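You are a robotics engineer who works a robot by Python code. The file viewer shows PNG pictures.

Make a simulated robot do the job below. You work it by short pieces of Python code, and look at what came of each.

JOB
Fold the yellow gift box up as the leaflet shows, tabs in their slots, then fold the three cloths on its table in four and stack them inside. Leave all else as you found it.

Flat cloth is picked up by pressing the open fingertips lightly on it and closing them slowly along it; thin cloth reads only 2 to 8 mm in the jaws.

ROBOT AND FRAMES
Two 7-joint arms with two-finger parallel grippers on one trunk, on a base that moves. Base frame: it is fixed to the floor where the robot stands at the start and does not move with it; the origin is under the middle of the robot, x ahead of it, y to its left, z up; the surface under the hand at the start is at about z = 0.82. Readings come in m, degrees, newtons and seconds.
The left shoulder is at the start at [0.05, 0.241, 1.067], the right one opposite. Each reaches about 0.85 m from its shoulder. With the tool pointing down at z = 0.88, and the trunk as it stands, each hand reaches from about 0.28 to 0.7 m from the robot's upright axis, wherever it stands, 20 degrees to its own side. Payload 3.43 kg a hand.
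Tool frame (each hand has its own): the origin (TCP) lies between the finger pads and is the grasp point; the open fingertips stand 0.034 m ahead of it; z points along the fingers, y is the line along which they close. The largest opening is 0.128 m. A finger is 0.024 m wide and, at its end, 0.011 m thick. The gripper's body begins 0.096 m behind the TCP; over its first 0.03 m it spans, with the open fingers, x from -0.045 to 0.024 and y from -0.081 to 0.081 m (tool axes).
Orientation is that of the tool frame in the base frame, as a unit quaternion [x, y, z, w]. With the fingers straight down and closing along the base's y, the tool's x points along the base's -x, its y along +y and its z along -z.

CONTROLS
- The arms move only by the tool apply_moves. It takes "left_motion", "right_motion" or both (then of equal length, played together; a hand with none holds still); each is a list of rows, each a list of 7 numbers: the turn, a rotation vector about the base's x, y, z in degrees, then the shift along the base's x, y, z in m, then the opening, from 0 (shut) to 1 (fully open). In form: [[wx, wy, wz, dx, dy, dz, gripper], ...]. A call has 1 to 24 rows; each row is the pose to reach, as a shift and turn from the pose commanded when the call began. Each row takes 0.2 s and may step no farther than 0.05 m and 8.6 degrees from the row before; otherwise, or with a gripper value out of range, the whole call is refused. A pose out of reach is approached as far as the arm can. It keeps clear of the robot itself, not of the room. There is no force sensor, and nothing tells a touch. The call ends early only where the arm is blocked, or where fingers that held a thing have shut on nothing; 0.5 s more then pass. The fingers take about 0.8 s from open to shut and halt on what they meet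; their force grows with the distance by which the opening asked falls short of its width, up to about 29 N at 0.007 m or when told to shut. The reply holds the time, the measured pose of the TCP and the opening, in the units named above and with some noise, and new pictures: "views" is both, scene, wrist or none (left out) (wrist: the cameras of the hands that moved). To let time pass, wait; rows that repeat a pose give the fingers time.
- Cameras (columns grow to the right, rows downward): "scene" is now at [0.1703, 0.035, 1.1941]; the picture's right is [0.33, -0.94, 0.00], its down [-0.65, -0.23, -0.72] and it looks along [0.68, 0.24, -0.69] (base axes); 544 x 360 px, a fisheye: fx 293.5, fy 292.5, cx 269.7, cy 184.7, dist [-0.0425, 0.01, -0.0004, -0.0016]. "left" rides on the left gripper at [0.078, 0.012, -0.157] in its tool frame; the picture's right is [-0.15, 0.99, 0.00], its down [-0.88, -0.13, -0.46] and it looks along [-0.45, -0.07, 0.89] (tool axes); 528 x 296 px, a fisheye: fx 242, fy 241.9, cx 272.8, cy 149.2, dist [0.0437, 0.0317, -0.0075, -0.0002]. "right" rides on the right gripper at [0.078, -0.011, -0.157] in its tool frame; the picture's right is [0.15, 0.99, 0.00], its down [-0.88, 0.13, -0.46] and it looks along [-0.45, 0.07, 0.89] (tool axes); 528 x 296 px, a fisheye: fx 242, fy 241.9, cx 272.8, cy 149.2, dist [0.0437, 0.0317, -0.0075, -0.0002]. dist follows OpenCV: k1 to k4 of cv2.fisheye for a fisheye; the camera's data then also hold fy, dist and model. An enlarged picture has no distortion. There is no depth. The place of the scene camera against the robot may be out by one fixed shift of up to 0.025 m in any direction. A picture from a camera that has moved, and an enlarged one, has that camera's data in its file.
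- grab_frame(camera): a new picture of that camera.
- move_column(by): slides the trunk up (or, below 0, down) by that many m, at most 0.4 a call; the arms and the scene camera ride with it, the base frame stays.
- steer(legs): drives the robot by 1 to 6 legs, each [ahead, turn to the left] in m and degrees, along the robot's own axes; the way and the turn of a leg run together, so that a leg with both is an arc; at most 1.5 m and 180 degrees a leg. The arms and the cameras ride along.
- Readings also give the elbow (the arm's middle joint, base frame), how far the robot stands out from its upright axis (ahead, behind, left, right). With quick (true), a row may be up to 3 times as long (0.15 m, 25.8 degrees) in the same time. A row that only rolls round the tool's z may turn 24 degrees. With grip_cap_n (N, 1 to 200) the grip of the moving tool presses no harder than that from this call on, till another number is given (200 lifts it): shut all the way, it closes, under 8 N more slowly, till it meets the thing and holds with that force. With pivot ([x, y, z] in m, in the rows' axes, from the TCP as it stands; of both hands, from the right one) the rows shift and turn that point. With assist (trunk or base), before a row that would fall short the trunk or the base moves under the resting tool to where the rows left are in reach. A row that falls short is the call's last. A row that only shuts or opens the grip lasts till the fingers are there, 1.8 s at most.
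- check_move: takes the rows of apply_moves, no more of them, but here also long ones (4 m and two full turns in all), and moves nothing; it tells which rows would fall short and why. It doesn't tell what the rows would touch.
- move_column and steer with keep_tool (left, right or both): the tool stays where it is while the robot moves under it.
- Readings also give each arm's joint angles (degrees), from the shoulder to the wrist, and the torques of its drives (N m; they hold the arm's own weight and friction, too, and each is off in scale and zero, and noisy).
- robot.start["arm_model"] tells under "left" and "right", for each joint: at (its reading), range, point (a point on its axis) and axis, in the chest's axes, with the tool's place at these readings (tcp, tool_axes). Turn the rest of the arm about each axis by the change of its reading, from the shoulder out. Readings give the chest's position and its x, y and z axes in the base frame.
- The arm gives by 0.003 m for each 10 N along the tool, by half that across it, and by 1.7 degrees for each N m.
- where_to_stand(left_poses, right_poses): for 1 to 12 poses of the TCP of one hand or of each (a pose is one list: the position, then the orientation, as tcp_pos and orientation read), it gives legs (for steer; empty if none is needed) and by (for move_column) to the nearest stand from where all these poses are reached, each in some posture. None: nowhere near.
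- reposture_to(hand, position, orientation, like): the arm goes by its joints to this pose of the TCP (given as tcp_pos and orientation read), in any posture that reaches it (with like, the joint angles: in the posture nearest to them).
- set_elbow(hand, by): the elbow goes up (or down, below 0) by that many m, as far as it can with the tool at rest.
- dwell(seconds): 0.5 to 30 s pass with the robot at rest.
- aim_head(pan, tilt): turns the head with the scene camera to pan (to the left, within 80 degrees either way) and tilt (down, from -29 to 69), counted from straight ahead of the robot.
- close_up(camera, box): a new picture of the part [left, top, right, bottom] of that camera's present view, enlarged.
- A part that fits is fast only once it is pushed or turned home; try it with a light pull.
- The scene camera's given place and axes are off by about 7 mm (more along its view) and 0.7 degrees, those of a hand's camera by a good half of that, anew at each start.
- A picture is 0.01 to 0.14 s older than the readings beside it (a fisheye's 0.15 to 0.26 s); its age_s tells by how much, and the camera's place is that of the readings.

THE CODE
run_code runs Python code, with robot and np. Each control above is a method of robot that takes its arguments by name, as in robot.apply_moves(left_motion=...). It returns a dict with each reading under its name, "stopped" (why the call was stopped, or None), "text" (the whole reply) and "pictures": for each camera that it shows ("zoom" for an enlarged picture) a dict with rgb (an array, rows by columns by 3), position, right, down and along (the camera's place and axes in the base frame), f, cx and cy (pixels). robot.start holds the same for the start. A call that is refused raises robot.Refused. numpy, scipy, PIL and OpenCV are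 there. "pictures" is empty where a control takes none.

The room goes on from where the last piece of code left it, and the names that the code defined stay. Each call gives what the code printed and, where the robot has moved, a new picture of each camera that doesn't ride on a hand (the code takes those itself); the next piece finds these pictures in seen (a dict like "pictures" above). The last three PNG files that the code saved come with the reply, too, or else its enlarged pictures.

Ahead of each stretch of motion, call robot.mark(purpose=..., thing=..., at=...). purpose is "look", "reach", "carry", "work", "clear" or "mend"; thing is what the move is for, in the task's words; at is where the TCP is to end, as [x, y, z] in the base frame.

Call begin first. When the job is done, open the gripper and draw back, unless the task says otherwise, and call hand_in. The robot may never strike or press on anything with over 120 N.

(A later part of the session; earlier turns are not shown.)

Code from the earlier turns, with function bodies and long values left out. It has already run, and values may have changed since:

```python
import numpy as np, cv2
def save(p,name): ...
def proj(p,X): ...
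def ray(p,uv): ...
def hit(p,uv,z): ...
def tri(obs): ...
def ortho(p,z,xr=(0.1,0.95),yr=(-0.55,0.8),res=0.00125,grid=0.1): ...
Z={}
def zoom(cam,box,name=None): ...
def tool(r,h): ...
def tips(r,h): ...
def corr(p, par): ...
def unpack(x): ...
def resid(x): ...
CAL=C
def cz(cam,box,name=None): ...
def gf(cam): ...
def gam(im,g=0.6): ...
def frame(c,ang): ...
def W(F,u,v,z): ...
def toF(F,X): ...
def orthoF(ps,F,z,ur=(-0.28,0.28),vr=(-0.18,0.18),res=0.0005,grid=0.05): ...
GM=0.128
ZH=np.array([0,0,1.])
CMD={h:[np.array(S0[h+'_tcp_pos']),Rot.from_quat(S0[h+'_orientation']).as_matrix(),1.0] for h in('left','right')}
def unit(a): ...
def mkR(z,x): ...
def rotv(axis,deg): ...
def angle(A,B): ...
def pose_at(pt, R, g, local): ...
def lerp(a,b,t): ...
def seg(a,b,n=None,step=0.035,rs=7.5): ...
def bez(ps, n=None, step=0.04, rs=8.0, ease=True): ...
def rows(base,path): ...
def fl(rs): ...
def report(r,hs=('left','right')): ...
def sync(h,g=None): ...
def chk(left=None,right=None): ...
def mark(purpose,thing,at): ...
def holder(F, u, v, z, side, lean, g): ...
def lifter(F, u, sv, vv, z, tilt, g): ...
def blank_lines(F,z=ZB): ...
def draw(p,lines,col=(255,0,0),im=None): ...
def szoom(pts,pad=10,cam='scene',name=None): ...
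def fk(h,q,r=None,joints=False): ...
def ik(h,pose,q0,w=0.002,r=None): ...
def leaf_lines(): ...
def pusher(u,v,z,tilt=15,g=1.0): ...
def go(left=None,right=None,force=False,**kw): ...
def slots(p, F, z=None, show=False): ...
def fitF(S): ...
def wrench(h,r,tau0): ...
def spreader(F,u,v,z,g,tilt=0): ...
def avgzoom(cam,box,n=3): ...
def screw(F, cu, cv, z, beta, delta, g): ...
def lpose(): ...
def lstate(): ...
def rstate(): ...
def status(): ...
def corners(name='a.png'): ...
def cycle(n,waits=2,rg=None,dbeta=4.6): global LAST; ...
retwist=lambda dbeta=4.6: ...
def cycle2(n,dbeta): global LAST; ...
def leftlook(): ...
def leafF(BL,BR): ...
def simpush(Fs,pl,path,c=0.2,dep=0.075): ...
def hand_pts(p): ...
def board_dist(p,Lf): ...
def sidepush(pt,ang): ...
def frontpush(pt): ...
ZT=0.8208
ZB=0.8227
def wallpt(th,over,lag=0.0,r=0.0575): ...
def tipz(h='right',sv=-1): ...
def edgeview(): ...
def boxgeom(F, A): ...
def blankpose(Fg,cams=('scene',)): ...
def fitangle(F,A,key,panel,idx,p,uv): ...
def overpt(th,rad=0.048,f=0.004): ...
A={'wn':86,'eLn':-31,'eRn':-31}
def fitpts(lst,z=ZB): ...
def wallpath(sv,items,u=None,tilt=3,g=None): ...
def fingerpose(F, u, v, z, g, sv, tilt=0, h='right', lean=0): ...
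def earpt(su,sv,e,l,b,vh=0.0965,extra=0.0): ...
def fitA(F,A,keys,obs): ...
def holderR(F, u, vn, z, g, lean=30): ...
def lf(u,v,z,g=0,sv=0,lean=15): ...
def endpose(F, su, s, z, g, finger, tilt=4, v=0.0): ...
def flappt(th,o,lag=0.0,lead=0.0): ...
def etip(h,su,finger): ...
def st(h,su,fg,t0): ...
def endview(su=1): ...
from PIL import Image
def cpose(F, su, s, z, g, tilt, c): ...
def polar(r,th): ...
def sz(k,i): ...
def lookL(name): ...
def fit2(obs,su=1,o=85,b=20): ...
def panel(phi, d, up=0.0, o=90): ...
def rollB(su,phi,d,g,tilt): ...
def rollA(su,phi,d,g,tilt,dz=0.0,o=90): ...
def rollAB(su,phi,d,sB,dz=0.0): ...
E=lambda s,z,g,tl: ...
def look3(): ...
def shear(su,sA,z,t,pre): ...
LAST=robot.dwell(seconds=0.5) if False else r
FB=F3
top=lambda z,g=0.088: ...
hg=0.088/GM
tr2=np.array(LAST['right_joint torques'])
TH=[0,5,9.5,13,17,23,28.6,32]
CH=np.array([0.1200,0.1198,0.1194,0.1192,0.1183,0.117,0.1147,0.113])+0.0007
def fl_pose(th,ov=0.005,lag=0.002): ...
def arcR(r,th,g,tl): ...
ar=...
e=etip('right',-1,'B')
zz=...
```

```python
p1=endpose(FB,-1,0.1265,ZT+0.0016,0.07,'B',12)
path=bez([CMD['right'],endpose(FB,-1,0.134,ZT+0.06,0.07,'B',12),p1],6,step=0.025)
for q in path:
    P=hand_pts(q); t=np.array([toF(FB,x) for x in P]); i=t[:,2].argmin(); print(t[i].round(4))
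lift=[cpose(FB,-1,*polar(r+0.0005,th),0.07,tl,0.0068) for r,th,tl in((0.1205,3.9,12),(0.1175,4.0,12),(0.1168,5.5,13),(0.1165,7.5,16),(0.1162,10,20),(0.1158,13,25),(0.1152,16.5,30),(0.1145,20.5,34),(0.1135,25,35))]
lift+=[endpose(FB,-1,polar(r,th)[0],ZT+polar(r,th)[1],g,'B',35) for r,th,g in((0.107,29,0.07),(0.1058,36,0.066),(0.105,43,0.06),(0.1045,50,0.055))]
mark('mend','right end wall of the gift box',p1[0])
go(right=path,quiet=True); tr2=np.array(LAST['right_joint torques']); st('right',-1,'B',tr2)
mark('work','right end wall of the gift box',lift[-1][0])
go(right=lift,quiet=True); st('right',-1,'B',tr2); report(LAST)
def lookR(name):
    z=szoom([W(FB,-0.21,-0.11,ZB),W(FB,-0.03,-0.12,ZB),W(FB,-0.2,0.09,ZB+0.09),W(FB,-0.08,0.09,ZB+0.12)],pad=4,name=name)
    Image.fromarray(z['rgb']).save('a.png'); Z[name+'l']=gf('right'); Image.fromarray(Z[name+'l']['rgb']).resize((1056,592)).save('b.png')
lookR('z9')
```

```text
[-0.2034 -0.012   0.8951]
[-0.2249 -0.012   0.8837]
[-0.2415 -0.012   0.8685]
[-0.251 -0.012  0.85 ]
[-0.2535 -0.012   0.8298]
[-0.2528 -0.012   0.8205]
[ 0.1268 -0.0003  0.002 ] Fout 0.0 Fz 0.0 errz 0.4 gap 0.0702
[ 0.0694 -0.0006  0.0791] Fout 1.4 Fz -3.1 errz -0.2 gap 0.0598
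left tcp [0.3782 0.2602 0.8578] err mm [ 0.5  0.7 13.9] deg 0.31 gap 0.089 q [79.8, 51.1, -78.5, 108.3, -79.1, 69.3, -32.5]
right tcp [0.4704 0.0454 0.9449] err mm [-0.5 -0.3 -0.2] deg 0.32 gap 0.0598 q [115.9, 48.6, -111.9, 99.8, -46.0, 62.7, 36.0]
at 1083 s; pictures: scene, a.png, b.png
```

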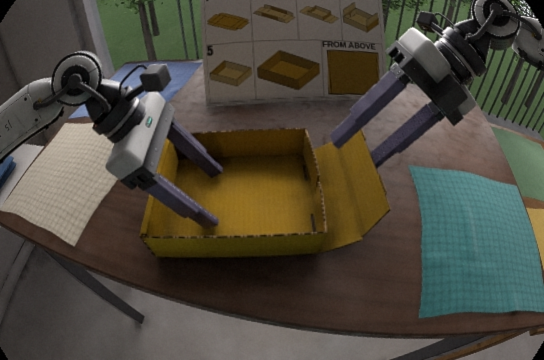

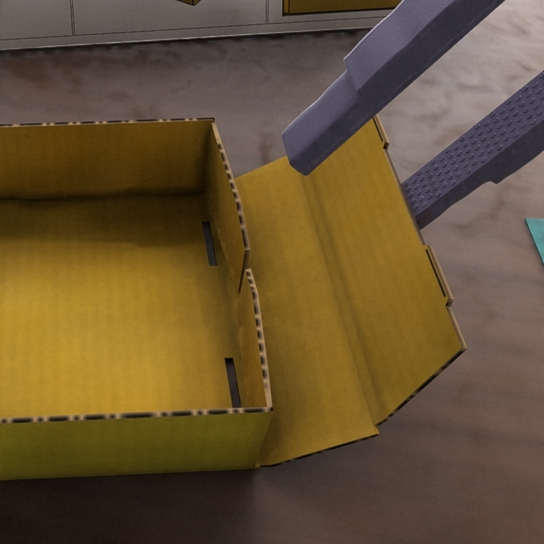

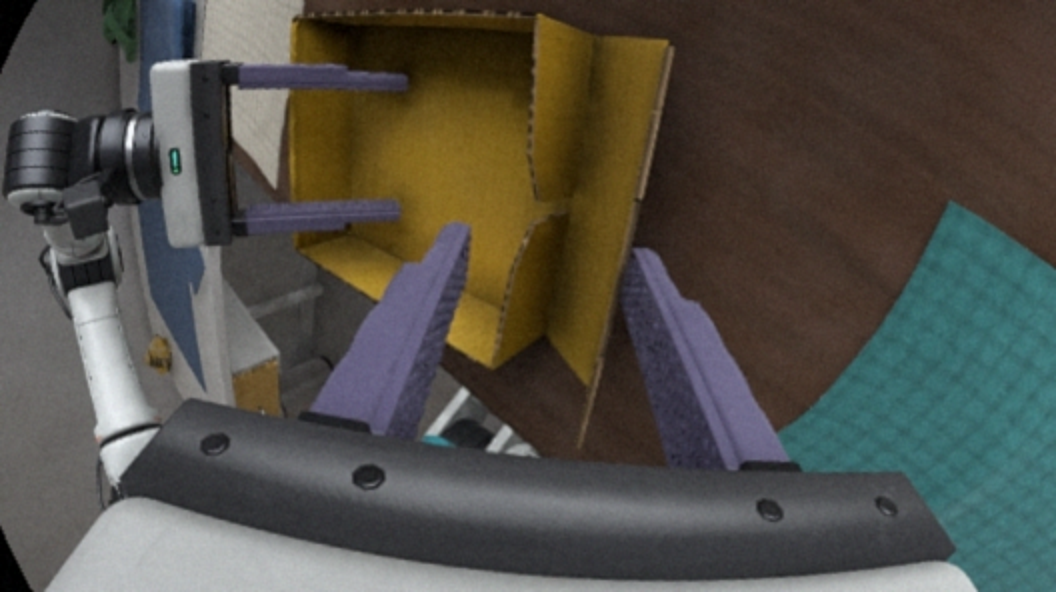

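```python
push=[endpose(FB,-1,polar(r,th)[0],ZT+polar(r,th)[1],g,'B',35) for r,th,g in((0.1025,56,0.051),(0.101,64,0.047),(0.100,72,0.043),(0.100,80,0.040),(0.100,88,0.037),(0.100,96,0.034),(0.1005,102,0.034))]
roll=[rollB(-1,ph,d,g,35) for ph,d,g in((128,0.0378,0.034),(137,0.038,0.032),(146,0.038,0.028),(155,0.0382,0.026),(162,0.0385,0.023))]
mark('work','right end wall of the gift box',roll[-1][0])
go(right=push+roll+[roll[-1]],quiet=True); st('right',-1,'B',tr2); print(etip('right',-1,'A')); report(LAST)
lookR('z10')
```

```text
[-0.0386 -0.0007  0.0824] Fout 0.5 Fz -0.5 errz 1.5 gap 0.0232
[-0.0576 -0.0006  0.0957]
left tcp [0.3782 0.2602 0.8578] err mm [ 0.5  0.7 13.9] deg 0.42 gap 0.089 q [79.8, 51.1, -78.5, 108.3, -79.0, 69.4, -32.5]
right tcp [0.4332 0.1304 0.9377] err mm [-0.4 -0.8  1.5] deg 0.22 gap 0.0232 q [115.3, 35.6, -111.9, 99.9, -46.7, 53.1, 45.7]
at 1086 s; pictures: scene, a.png, b.png
```

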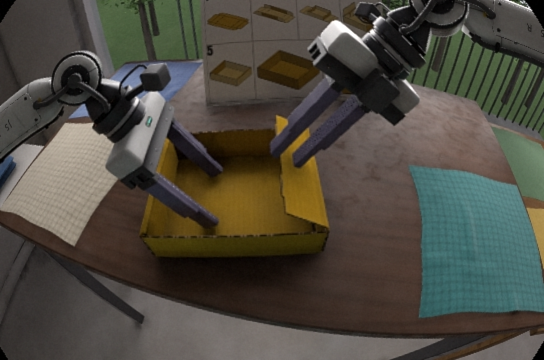

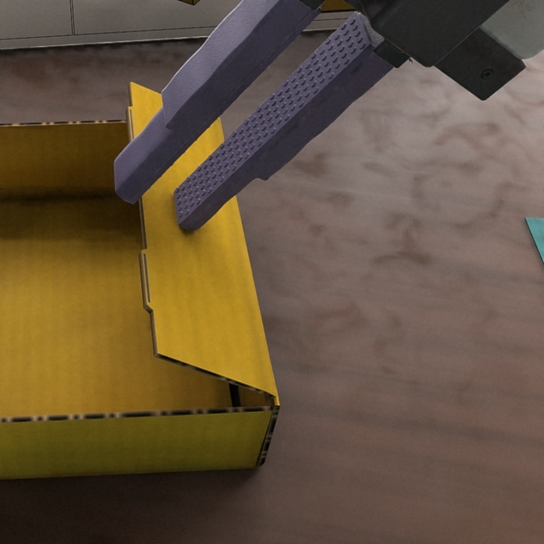

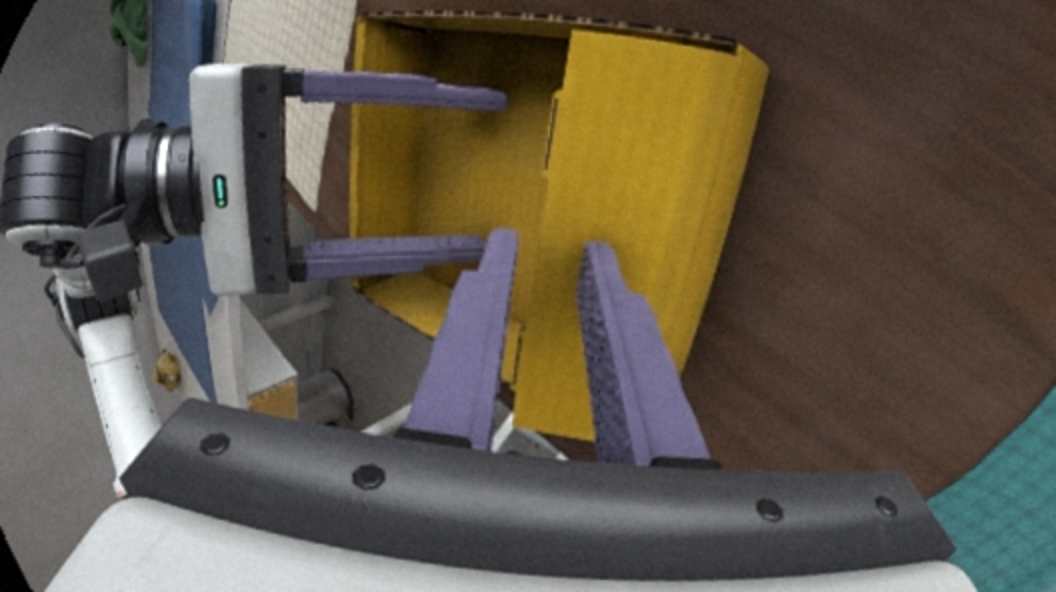

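```python
def lead(path,k=1): return [[p[0],p[1],path[min(i+k,len(path)-1)][2]] for i,p in enumerate(path)]
z=Z['z10']; zl=Z['z10l']
fit2([(z,'iR',1,(156,355)),(z,'iR',2,(130,82)),(zl,'iR',2,(572/2,30/2)),(zl,'iR',1,(514/2,428/2))],su=-1,o=90,b=70)
ho=[rollB(-1,164,0.0385,0.023,35),rollB(-1,166,0.039,0.012,35)]
ho+=[rollA(-1,166,d,g,tl) for d,g,tl in((0.042,0.002,33),(0.041,0.0,27),(0.041,0.0,20),(0.041,0.0,13),(0.041,0.0,6),(0.041,0.0,1))]
ho+=[rollA(-1,ph,0.041,g,0) for ph,g in((166,0.012),(167,0.021),(168,0.030),(170,0.039),(172,0.047),(175,0.053),(175,0.053))]
ho=lead(ho)
mark('work','right end wall of the gift box',ho[-1][0])
go(right=ho,quiet=True); st('right',-1,'A',tr2); print(etip('right',-1,'B')); report(LAST)
lookR('z11')
```

```text
[89.4 65.7] [ 1.4 -0.4  0.1  1.1 -1.3  0.1 -1.5 -1.9] [-0.0028  0.0656] [-0.0531  0.089 ]
[-0.0465 -0.0004  0.0705] Fout -3.5 Fz -1.9 errz 0.1 gap 0.0534
[ 0.0069 -0.0007  0.0703]
left tcp [0.3783 0.2603 0.8578] err mm [ 0.6  0.8 13.9] deg 0.42 gap 0.089 q [79.7, 51.1, -78.5, 108.3, -79.1, 69.3, -32.5]
right tcp [0.4369 0.1223 0.9252] err mm [-1.   0.8  0.1] deg 0.33 gap 0.0534 q [126.0, 11.4, -120.6, 89.4, -52.4, 72.0, 59.0]
at 1089 s; pictures: scene, a.png, b.png
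```

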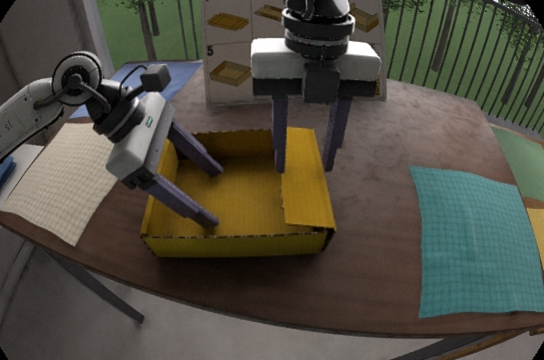

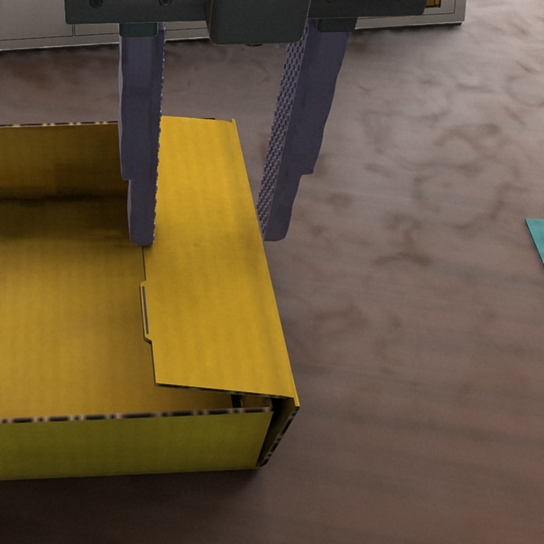

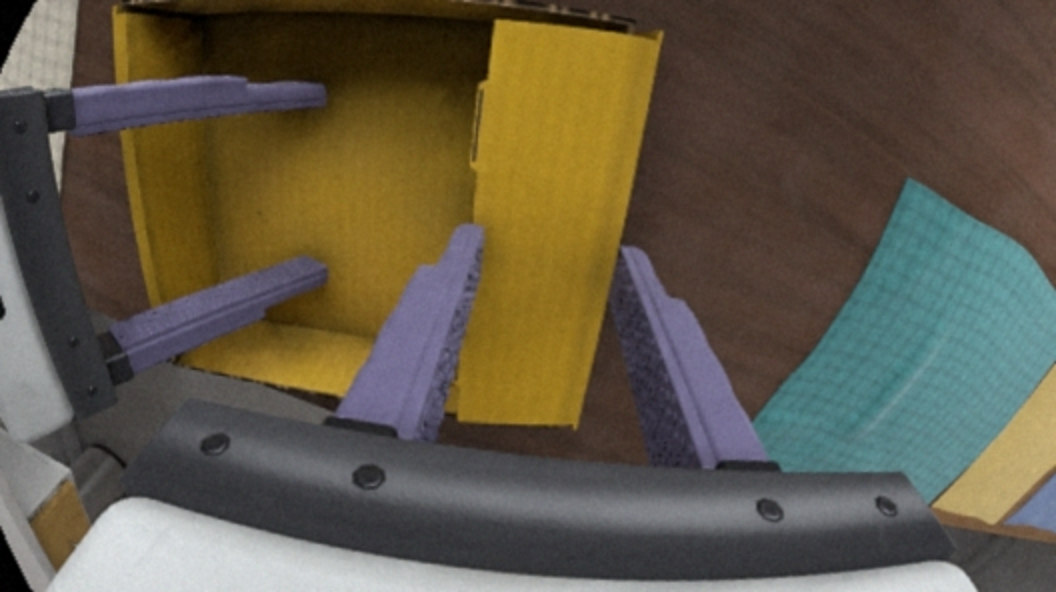

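```python
z=Z['z11']; zl=Z['z11l']
fit2([(z,'iR',1,(156,384)),(z,'oR',1,(299,405)),(z,'oR',2,(234,120)),(zl,'iR',2,(496/2,20/2)),(zl,'iR',1,(458/2,421/2)),(zl,'oR',2,(662/2,32/2))],su=-1,o=85,b=85)
print(sz('oR',1))
zz=cz('right',[215,90,330,165],'z6'); Image.fromarray(zz['rgb']).save('a.png')
```

```text
[82. 95.] [ 4.2  0.3 -1.2 -2.9 -1.2 -4.9 -0.3  0.3  0.3 -1.3 -3.3 -1.2] [0.0042 0.0645] [-0.0512  0.0674]
[0.0083 0.0595]
at 1089 s; pictures: a.png
```

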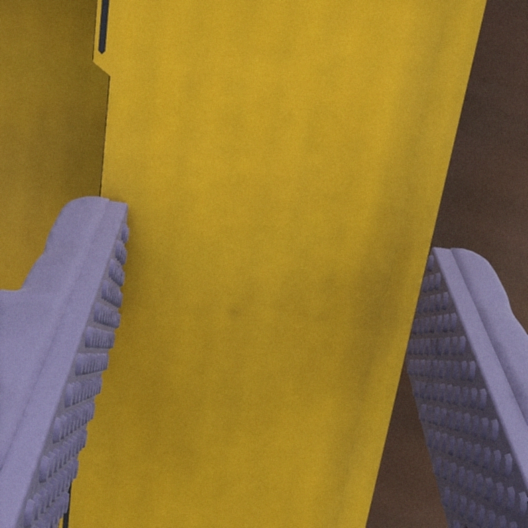

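```python
EA=lambda s,z,g,tl: endpose(FB,-1,s,ZT+z,g,'A',tl)
print(CMD['right'][2]*GM)
a=[EA(*x) for x in((-0.0456,0.0702,0.053,2),(-0.0456,0.070,0.0565,4),(-0.0456,0.0698,0.0565,5),(-0.0456,0.0695,0.060,5.5),(-0.0456,0.069,0.060,6),(-0.0456,0.067,0.060,8),(-0.0456,0.0645,0.060,11),(-0.0456,0.064,0.060,12))]
a=lead(a)
mark('work','right end wall of the gift box',a[-1][0])
go(right=a,quiet=True); st('right',-1,'A',tr2); print(etip('right',-1,'B'))
lookR('z12')
zz=cz('right',[215,90,330,165],'z6'); Image.fromarray(zz['rgb']).save('c.png')
```

```text
0.053
[-0.0463 -0.0006  0.0638] Fout -3.5 Fz -2.9 errz -0.4 gap 0.0605
[ 0.0128 -0.0006  0.0509]
at 1091 s; pictures: scene, a.png, b.png, c.png
```

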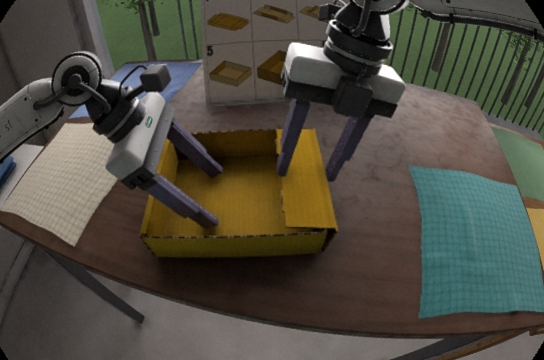

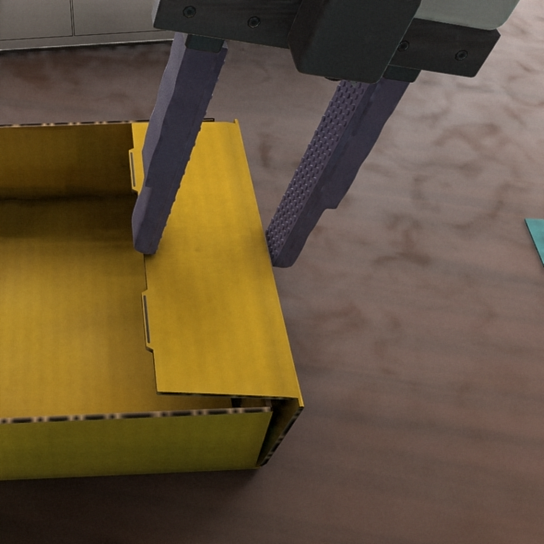

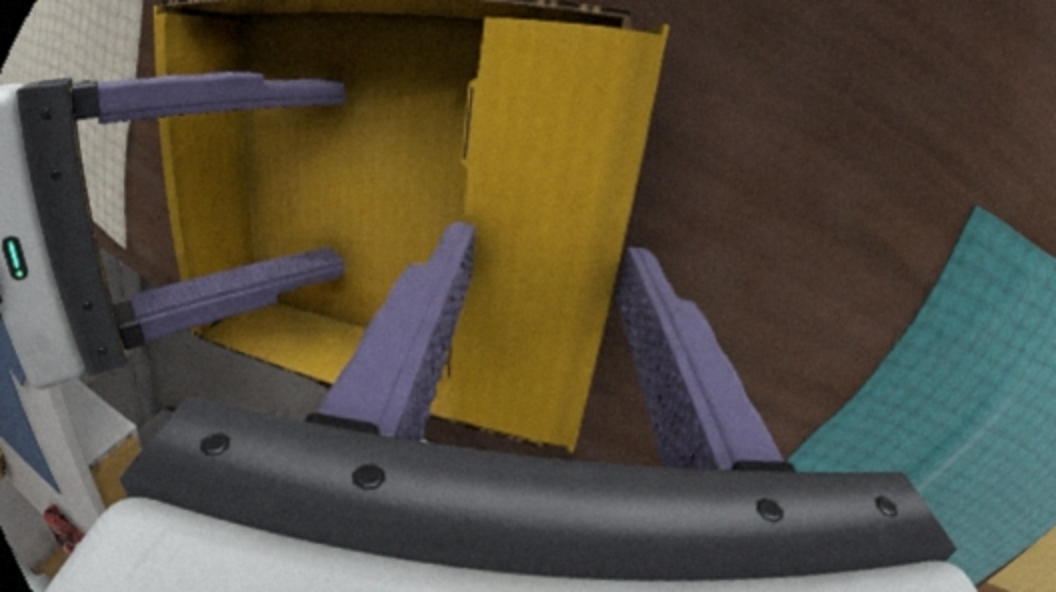

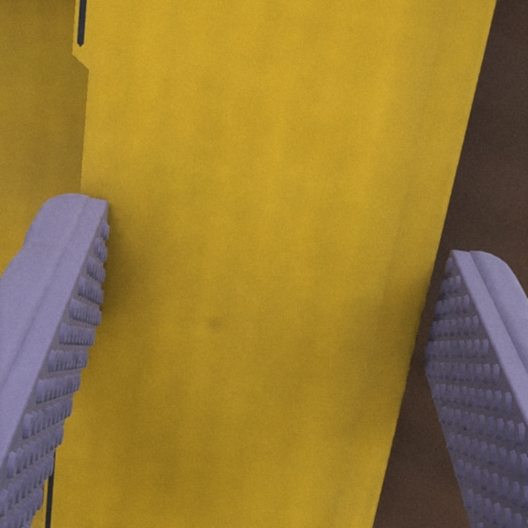

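```python
def rollT(su,phi,d,sB,tl,dz=0.0):
    s,z=panel(phi,d); return endpose(FB,su,s,ZT+z+dz,(sB-s)/np.cos(np.radians(tl)),'A',tl)
a=[EA(-0.0465,0.0638,0.0565,12),EA(-0.0475,0.0634,0.0535,12)]
a+=[rollT(-1,*x) for x in((185,0.044,0.0012,12),(191,0.044,0.001,10),(198,0.0445,0.001,7.5),(206,0.045,0.0012,5),(214,0.0455,0.0014,2.5),(222,0.0465,0.0015,0),(230,0.048,0.0015,-1),(238,0.0495,0.0015,-1),(245,0.051,0.0015,-1))]
a=lead(a+[a[-1]])
for p in a: print(toF(FB,p[0]).round(4),round(p[2]*GM,4))
mark('work','right end wall of the gift box',a[-1][0])
go(right=a,quiet=True,grip_cap_n=200); st('right',-1,'A',tr2); print(etip('right',-1,'B'))
lookR('z13')
```

```text
[-0.1057 -0.      0.912 ] 0.0535
[-0.1032 -0.      0.9119] 0.051
[-0.1008 -0.      0.9107] 0.0502
[-0.0997  0.      0.907 ] 0.0494
[-0.0985  0.      0.9026] 0.0479
[-0.0978  0.      0.8975] 0.0456
[-0.0976 -0.      0.8925] 0.0428
[-0.0976  0.      0.8874] 0.0394
[-0.0987  0.      0.8815] 0.035
[-0.1009  0.      0.8757] 0.0305
[-0.1031 -0.      0.8709] 0.0305
[-0.1031 -0.      0.8709] 0.0305
[-0.0296  0.0003  0.0184] Fout -0.8 Fz 1.9 errz 2.4 gap 0.0313
[0.0017 0.0003 0.0186]
at 1093 s; pictures: scene, a.png, b.png
```

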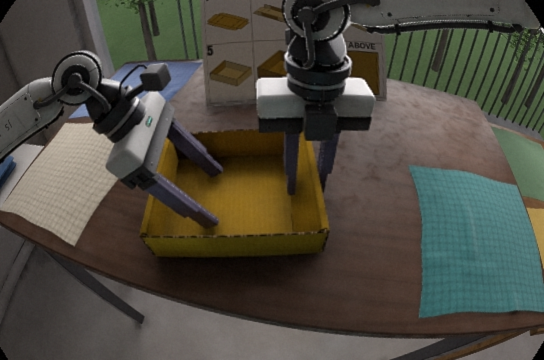

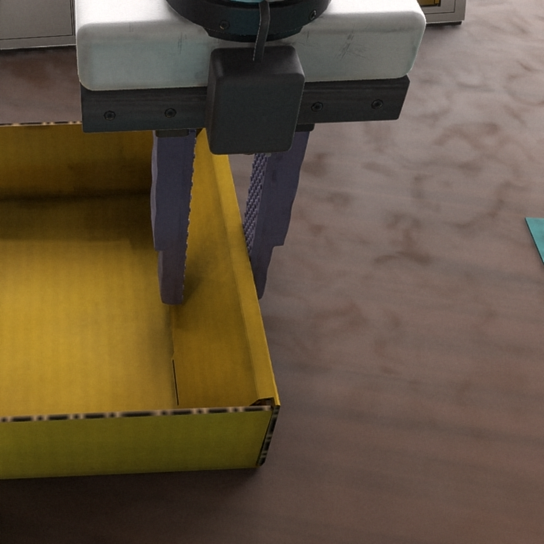

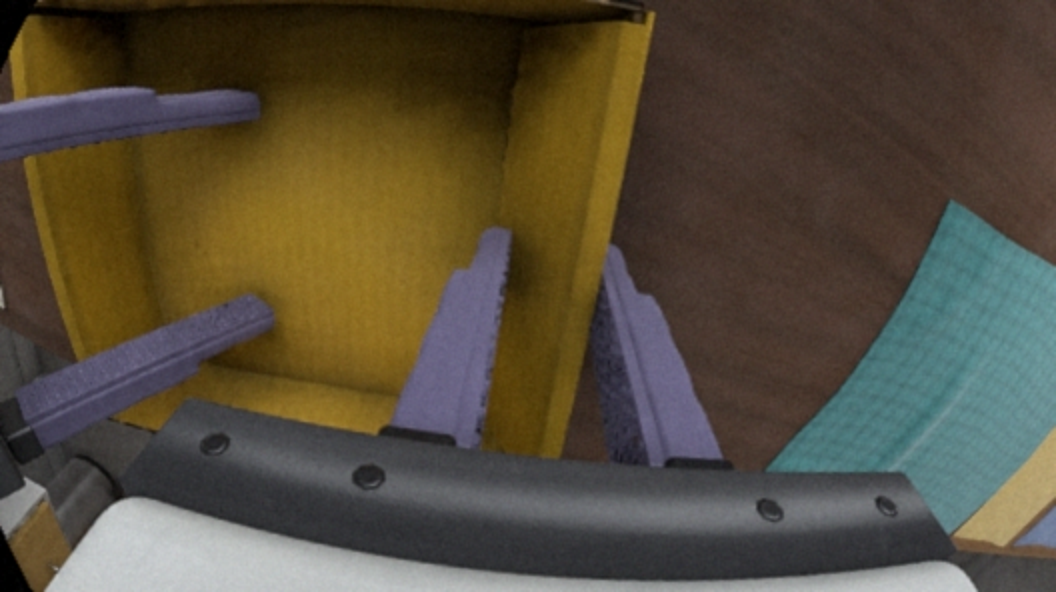

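```python
ER=lambda s,z,g,tl: endpose(FB,-1,s,ZT+z,g,'C',tl)
a=[ER(-0.0128,0.0125,0.027,-1),ER(-0.0122,0.011,0.0,-1),ER(-0.010,0.012,0.0,0.5),ER(-0.007,0.0128,0.0,2),ER(-0.005,0.013,0.0,2.5),ER(-0.005,0.013,0.0,2.5)]
mark('work','tabs of the right end wall',a[-1][0])
go(right=a,quiet=True); st('right',-1,'A',tr2); print(etip('right',-1,'B')); report(LAST)
def look3R():
    zz=szoom([W(FB,-0.125,-0.105,ZB+0.04),W(FB,-0.09,-0.025,ZB),W(FB,-0.125,-0.085,ZB+0.07)],pad=6,name='z14'); Image.fromarray(zz['rgb']).save('a.png')
    Image.fromarray(gf('right')['rgb']).resize((1056,592)).save('b.png')
look3R()
```

```text
[-0.0154  0.0003  0.0167] Fout -5.1 Fz 1.9 errz 3.2 gap 0.0168
[0.0014 0.0003 0.0158]
left tcp [0.3783 0.2603 0.8578] err mm [ 0.6  0.8 13.9] deg 0.44 gap 0.089 q [79.8, 51.1, -78.4, 108.2, -79.0, 69.3, -32.5]
right tcp [0.4435 0.1093 0.871 ] err mm [-0.4  1.6  3.2] deg 0.67 gap 0.0168 q [121.7, 14.7, -124.5, 94.0, -56.3, 63.4, 58.6]
at 1095 s; pictures: scene, a.png, b.png
```

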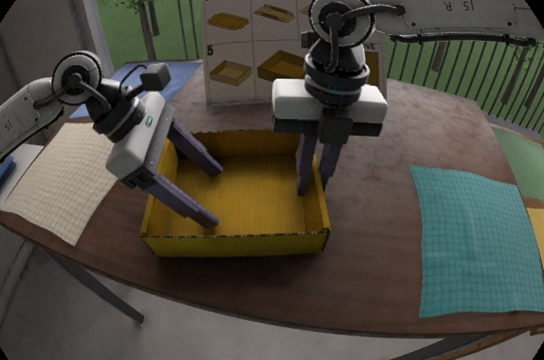

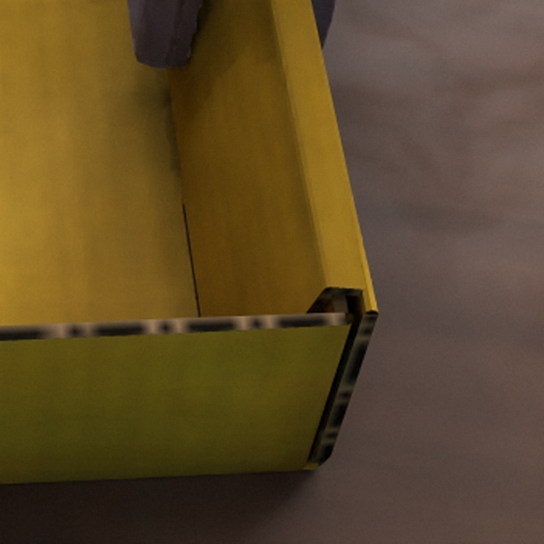

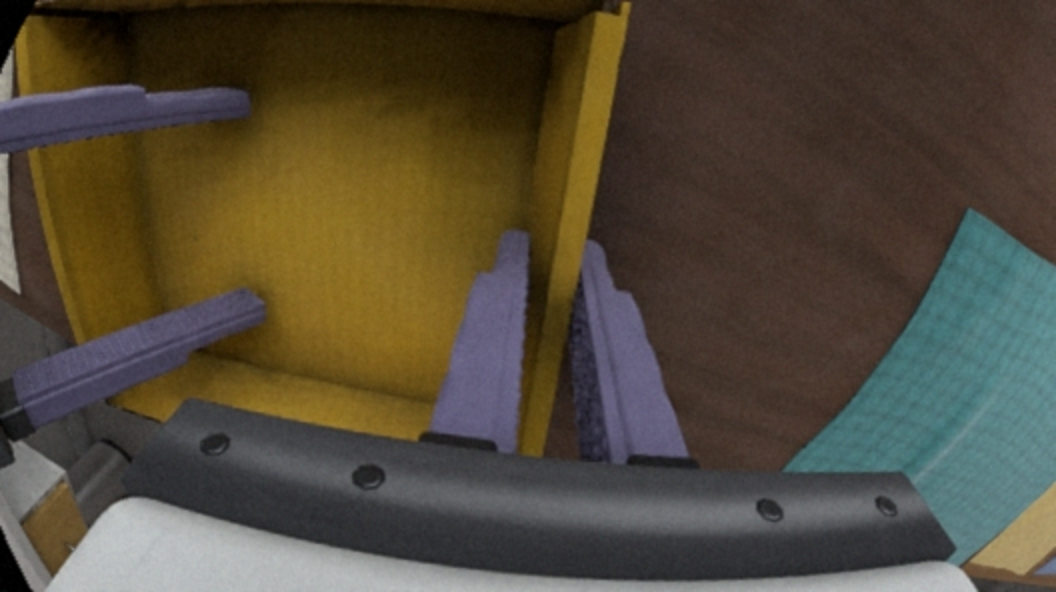

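```python
a=[ER(-0.0055,0.0165,0.0,3.5),ER(-0.005,0.0175,0.0,5),ER(-0.0045,0.0178,0.0,6),ER(-0.0045,0.0178,0.0,6)]
go(right=a,quiet=True); st('right',-1,'A',tr2); print(etip('right',-1,'B'))
if LAST['right_finger_gap']<0.0145:
    a=[ER(-0.004,0.0178,0.0,3.5),ER(-0.0035,0.0178,0.0,1.5),ER(-0.003,0.0175,0.0,0),ER(-0.003,0.0175,0.0,0),ER(-0.003,0.0175,0.0,0)]
    go(right=a,quiet=True); st('right',-1,'A',tr2); print(etip('right',-1,'B'))
report(LAST); look3R()
```

```text
[-0.0111  0.0004  0.0169] Fout -2.4 Fz -4.2 errz -1.4 gap 0.0124
[0.0012 0.0004 0.0158]
[-0.0071  0.0003  0.0167] Fout -0.6 Fz -5.4 errz -0.8 gap 0.0085
[0.0014 0.0003 0.0167]
left tcp [0.3784 0.2602 0.8578] err mm [ 0.7  0.7 13.9] deg 0.42 gap 0.089 q [79.8, 51.1, -78.4, 108.3, -79.0, 69.3, -32.5]
right tcp [0.4443 0.1072 0.8715] err mm [ 0.2 -0.1 -0.8] deg 0.23 gap 0.0085 q [122.4, 12.6, -124.9, 93.2, -56.7, 65.4, 59.8]
at 1098 s; pictures: scene, a.png, b.png
```

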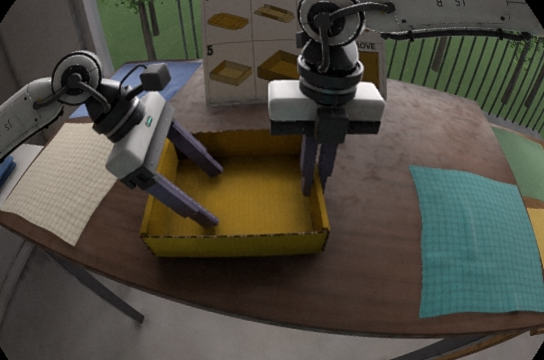

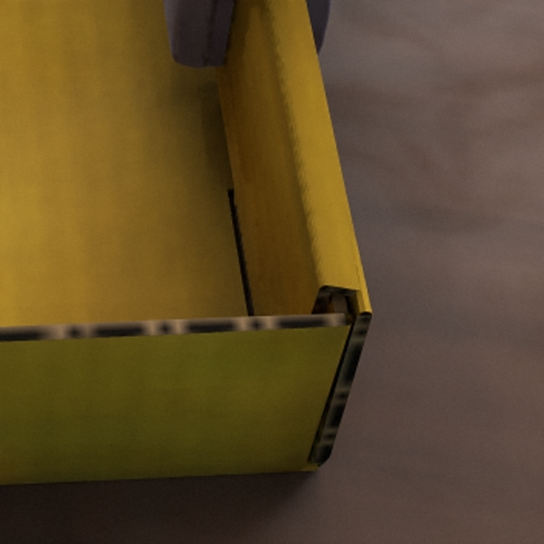

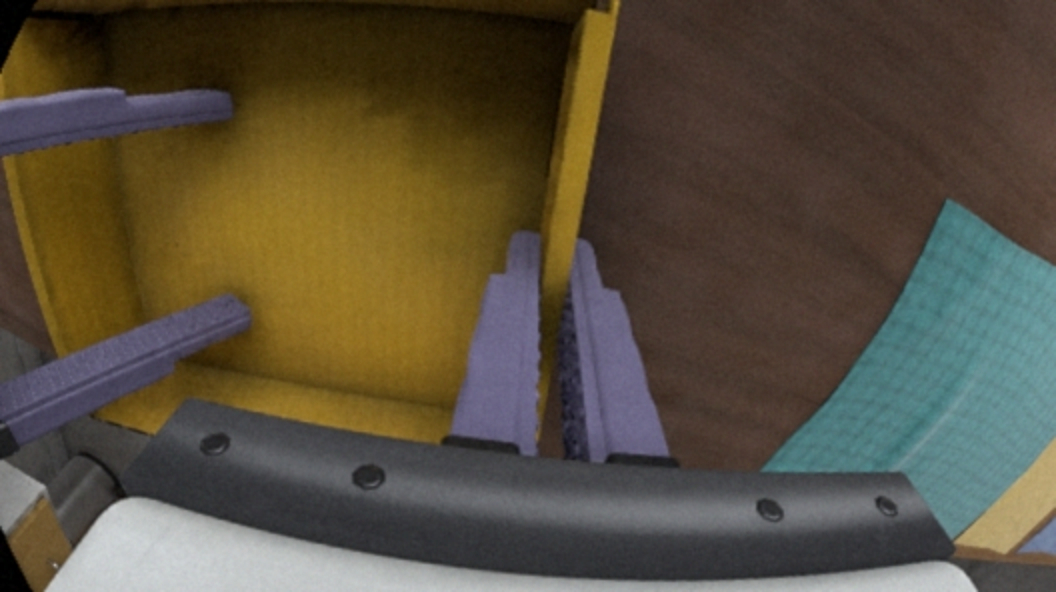

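```python
def shear(su,sA,z,t,pre):
    a=np.radians(t); g=0.0085*np.cos(a)+(0.0615-z)*np.sin(max(0,a-np.radians(2)))
    p=endpose(FB,su,sA,ZT+z-pre,g,'A',-t); p[2]=0.0; return p
sh=[shear(-1,-0.0068,0.0162,t,pre) for t,pre in((2,0.003),(5,0.005),(8,0.007),(11,0.009),(13.5,0.011),(15,0.013),(15,0.013),(15,0.013))]
mark('work','tabs of the right end wall',sh[-1][0])
go(right=sh,quiet=True); st('right',-1,'A',tr2); print(etip('right',-1,'B'))
look3R(); Image.fromarray(Z['z14']['rgb']).save('c.png')
p,R=tool(LAST,'right')
u1=[p-ZH*0.004,CMD['right'][1],0.0]; u2=[p-ZH*0.0005,R,0.0]; u3=[p,R,0.031/GM]
mark('clear','right end wall of the gift box',p)
go(right=[u1,u2,u3,u3,u3],quiet=True); st('right',-1,'A',tr2); print(etip('right',-1,'B'))
report(LAST); look3R()
```

```text
[-0.0071  0.0004  0.0139] Fout 0.8 Fz 17.0 errz 10.6 gap 0.0175
[0.01   0.0003 0.0178]
[-0.0149 -0.0004  0.012 ] Fout -2.5 Fz -5.3 errz -0.4 gap 0.0315
[ 0.0158 -0.0005  0.019 ]
left tcp [0.3784 0.2602 0.8578] err mm [ 0.7  0.7 13.9] deg 0.42 gap 0.089 q [79.8, 51.1, -78.4, 108.3, -79.0, 69.3, -32.5]
right tcp [0.4419 0.1108 0.8694] err mm [-1.2  0.6 -0.4] deg 0.11 gap 0.0315 q [122.8, 1.8, -126.7, 87.0, -57.0, 73.9, 63.3]
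at 1101 s; pictures: scene, c.png, a.png, b.png
```

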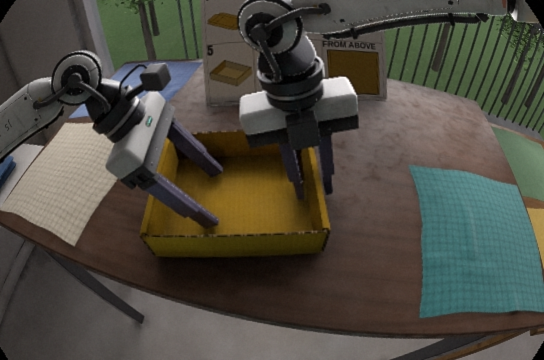

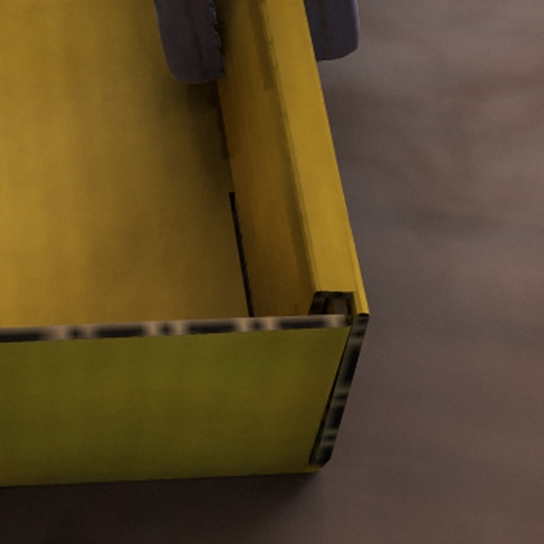

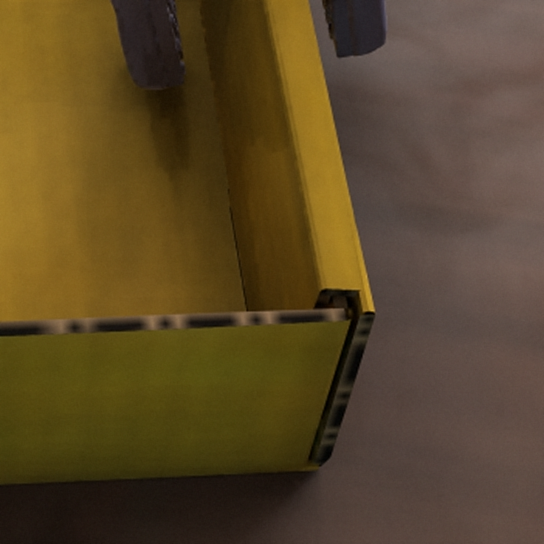

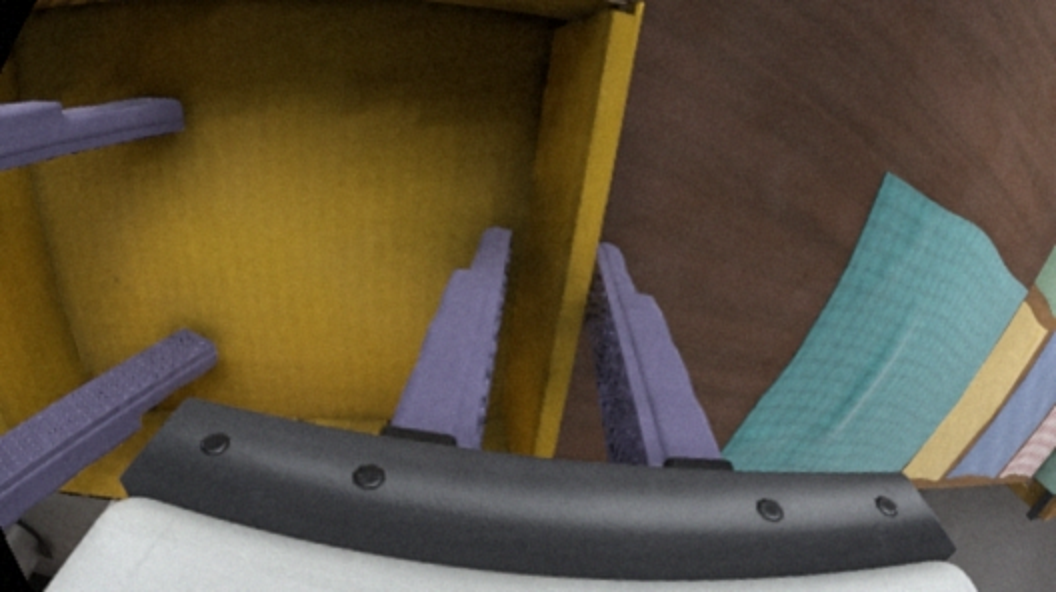

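```python
c=CMD['right']
topR=lambda z,g=0.088: holder(FB,-0.1140,0,z,-1,0,g/GM)
t0=topR(0.8865)
mid=endpose(FB,-1,-0.002,ZT+0.10,0.032,'C',-3)
up=bez([c,endpose(FB,-1,-0.001,ZT+0.09,0.032,'C',-10),mid,topR(0.925),t0],step=0.035,rs=8.3)
for q in up:
    P=hand_pts(q); t=np.array([toF(FB,x) for x in P]); low=t[t[:,2]<0.886]
    print(round(t[:,2].min(),4),round(angle(q[1],c[1]),1),round(q[2]*GM,3), np.sort(low[:,0]).round(4)[[0,-1]] if len(low) else '', round(np.abs(low[:,0]+0.1145).min(),4) if len(low) else '')
press=[topR(z) for z in(0.882,0.878,0.874,0.870,0.866,0.866)]
p,R=tool(LAST,'left'); l0=[p+ZH*0.002,R,hg]; l1=holder(FB,0.06,-0.01,0.925,1,20,0.06/GM)
Lp=[[p-ZH*0.005,R,hg],l0]+bez([l0,holder(FB,0.058,0,0.89,1,27,hg),l1],step=0.03)
print(robot.check_move(right_motion=fl(rows(CMD['right'],up)),left_motion=fl(rows(CMD['left'],Lp+[Lp[-1]]*(len(up)-len(Lp)))))['text'],len(up))
```

```text
0.8492 0.8 0.031 [-0.1425 -0.0803] 0.0114
0.8818 4.9 0.034 [-0.1012 -0.091 ] 0.0133
0.8973 12.2 0.038  
0.9042 19.6 0.043  
0.9082 27.2 0.048  
0.9105 34.8 0.053  
0.9117 42.3 0.058  
0.9121 49.9 0.062  
0.9117 57.6 0.067  
0.9105 65.2 0.072  
0.9082 72.8 0.077  
0.9044 80.4 0.081  
0.8968 88.1 0.086  
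0.8865 90.9 0.088  
every row is in reach 14
at 1101 s; pictures: scene
```

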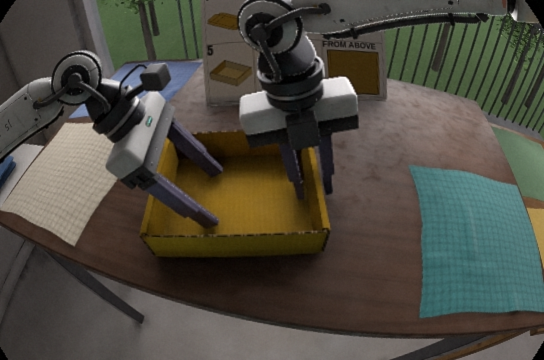

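```python
l1=holder(FB,0.075,-0.02,0.915,1,28,0.06/GM)
Lp=[[p-ZH*0.005,R,hg],l0]+bez([l0,holder(FB,0.06,0,0.89,1,30,hg),l1],step=0.03)
mark('reach','top of the right end wall',t0[0])
go(left=Lp,right=up,quiet=True); tr3=np.array(LAST['right_joint torques'])
zz=szoom([W(FB,-0.125,-0.105,ZB+0.04),W(FB,-0.09,-0.025,ZB),W(FB,-0.125,-0.085,ZB+0.07)],pad=6,name='z15'); Image.fromarray(zz['rgb']).save('a.png')
mark('work','tabs of the right end wall',press[-1][0])
go(right=press); print(wrench('right',LAST,tr3).round(1), tool(LAST,'right')[0][2]-0.034)
zz=szoom([W(FB,-0.125,-0.105,ZB+0.04),W(FB,-0.09,-0.025,ZB),W(FB,-0.125,-0.085,ZB+0.07)],pad=6,name='z16'); Image.fromarray(zz['rgb']).save('b.png')
Image.fromarray(gf('right')['rgb']).resize((1056,592)).save('c.png')
```

```text
t 1106.5
right tcp [0.4428 0.1082 0.9152] err mm [-1.1  0.5 15.2] deg 0.12 gap 0.0886 q [116.5, 17.8, -109.6, 91.6, -64.6, 79.4, -26.3]
[-1.5 -2.9 29.2] 0.8812
at 1107 s; pictures: scene, a.png, b.png, c.png
```

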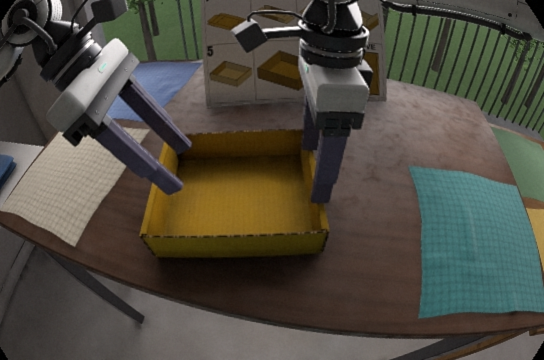

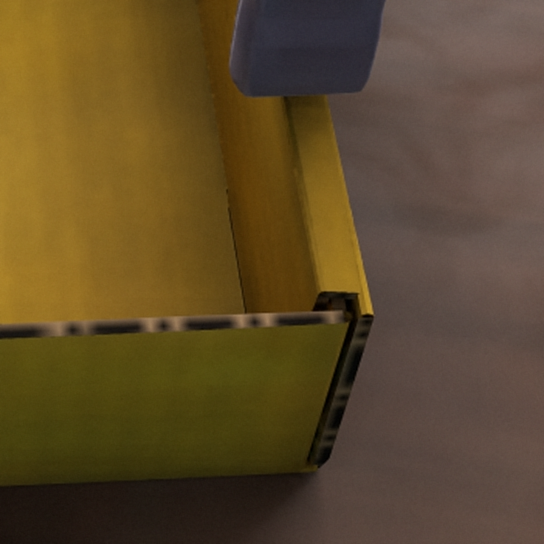

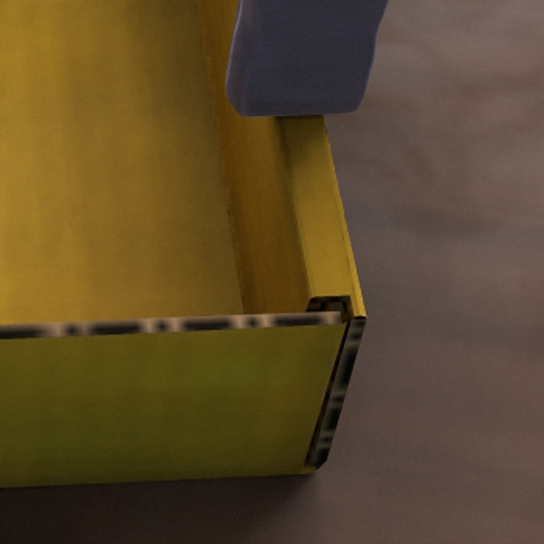

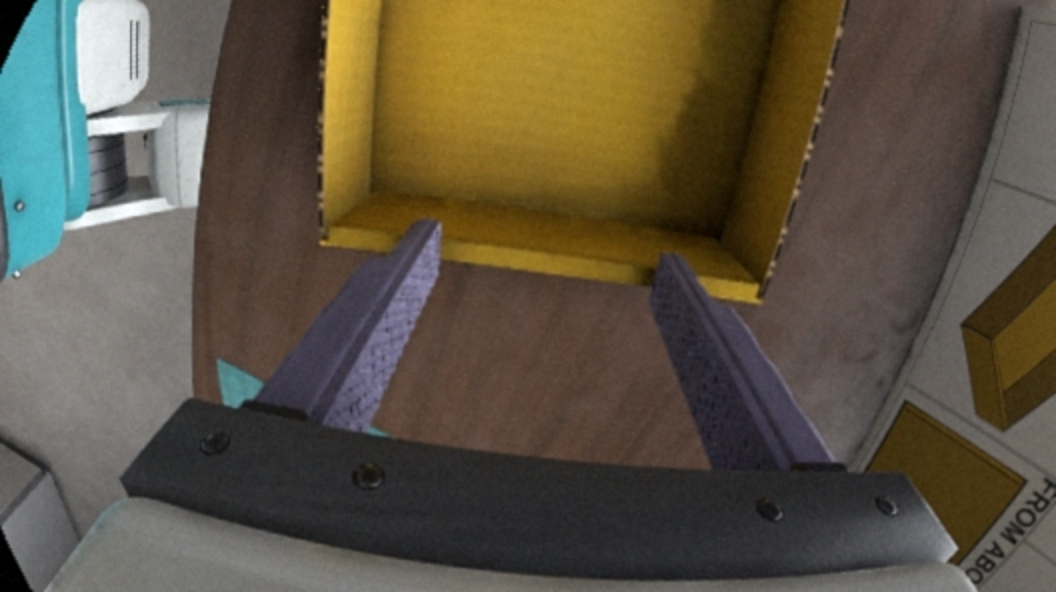

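```python
print(CAL['scene'])
mark('look','teal cloth',tool(LAST,'right')[0])
LAST=robot.aim_head(pan=-35,tilt=50)
print(LAST['text'])
ps=gf('scene'); Z['t0']=ps
Image.fromarray(ps['rgb']).resize((1088,720)).save('a.png')
```

```text
[-0.00714465 -0.00464034  0.00675311  0.00079158 -0.01086925 -0.00548059]
t: 1107.9
left_tcp_pos: [0.3466, 0.2782, 0.9508]
left_orientation: [0.812, -0.532, 0.201, 0.132]
left_finger_gap: 0.0612
left_joint angles: [89.3, 54.4, -72.0, 111.1, -70.5, 82.0, -28.2]
left_joint torques: [11.38, -0.6, 6.09, -0.39, 0.25, -0.43, 0.01]
left_elbow: [0.064, 0.538, 1.072]
right_tcp_pos: [0.4428, 0.1083, 0.9151]
right_orientation: [0.548, 0.836, 0.001, 0.0]
right_finger_gap: 0.0886
right_joint angles: [116.5, 17.8, -109.6, 91.6, -64.6, 79.4, -26.3]
right_joint torques: [1.5, -2.02, -2.11, 0.62, -0.29, -0.78, 0.03]
right_elbow: [0.412, -0.187, 1.196]
trunk travel left (down, up): [-0.239, 0.162]
robot x, y, heading: [-0.0001, -0.0048, 20.1]
stands out: [0.52, 0.28, 0.55, 0.38]
chest position: [-0.0018, -0.0006, 1.0681]
chest axes: [[0.9383, 0.3459, 0.0024], [-0.3459, 0.9383, -0.0001], [-0.0023, -0.0008, 1.0]]
head pan, tilt: [-34.9, 50.1]
at 1108 s; pictures: scene, a.png
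```

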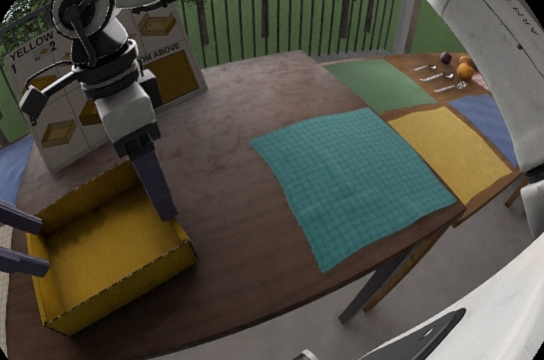

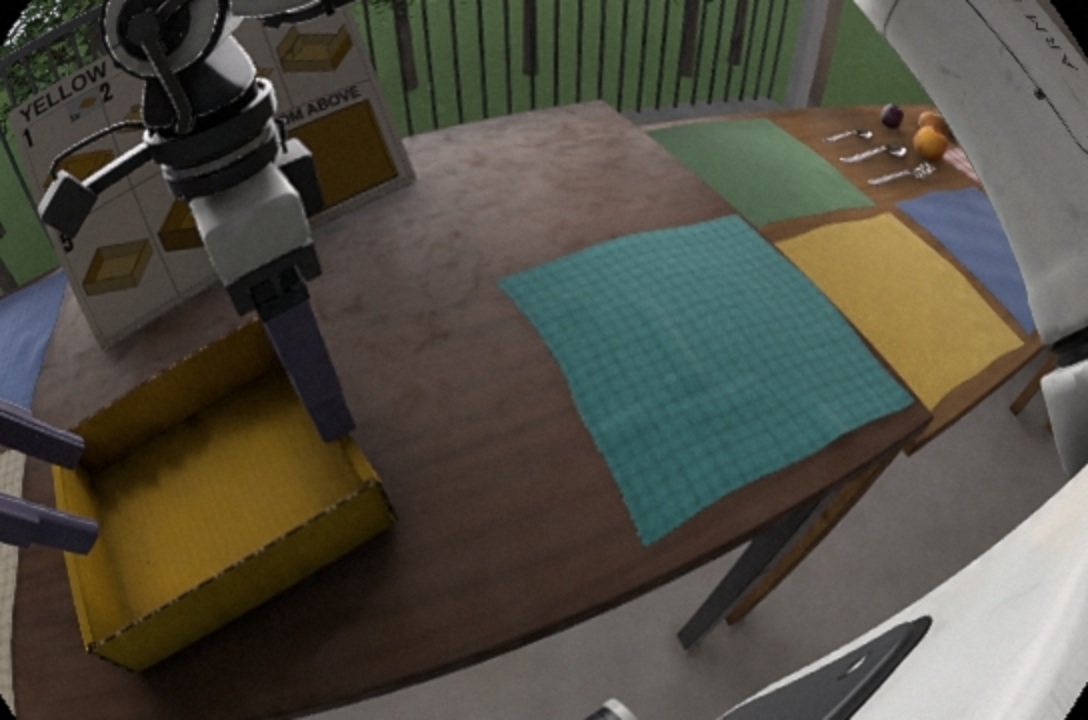

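```python
A.update(oR=90,sR=90,iR=90,wn=90,wf=90)
G=boxgeom(FB,A)
zb=szoom([W(FB,0.12,-0.1,ZB),W(FB,-0.12,-0.1,ZB),W(FB,0.12,-0.1,ZB+0.06),W(FB,-0.12,0.1,ZB+0.06)],pad=5,name='t1')
Image.fromarray(draw(zb,[G[k] for k in('wn','wf','oR','sR','sL')])).save('a.png')
zt=szoom([[0.29,-0.08,0.82],[0.61,-0.05,0.82],[0.65,-0.34,0.82],[0.34,-0.39,0.82]],pad=8,name='t2')
Image.fromarray(zt['rgb']).save('b.png')
Image.fromarray(ortho(zt,0.822,(0.25,0.70),(-0.43,0.0),0.0006,0.05)).save('c.png')
```

```text
at 1108 s; pictures: a.png, b.png, c.png
```

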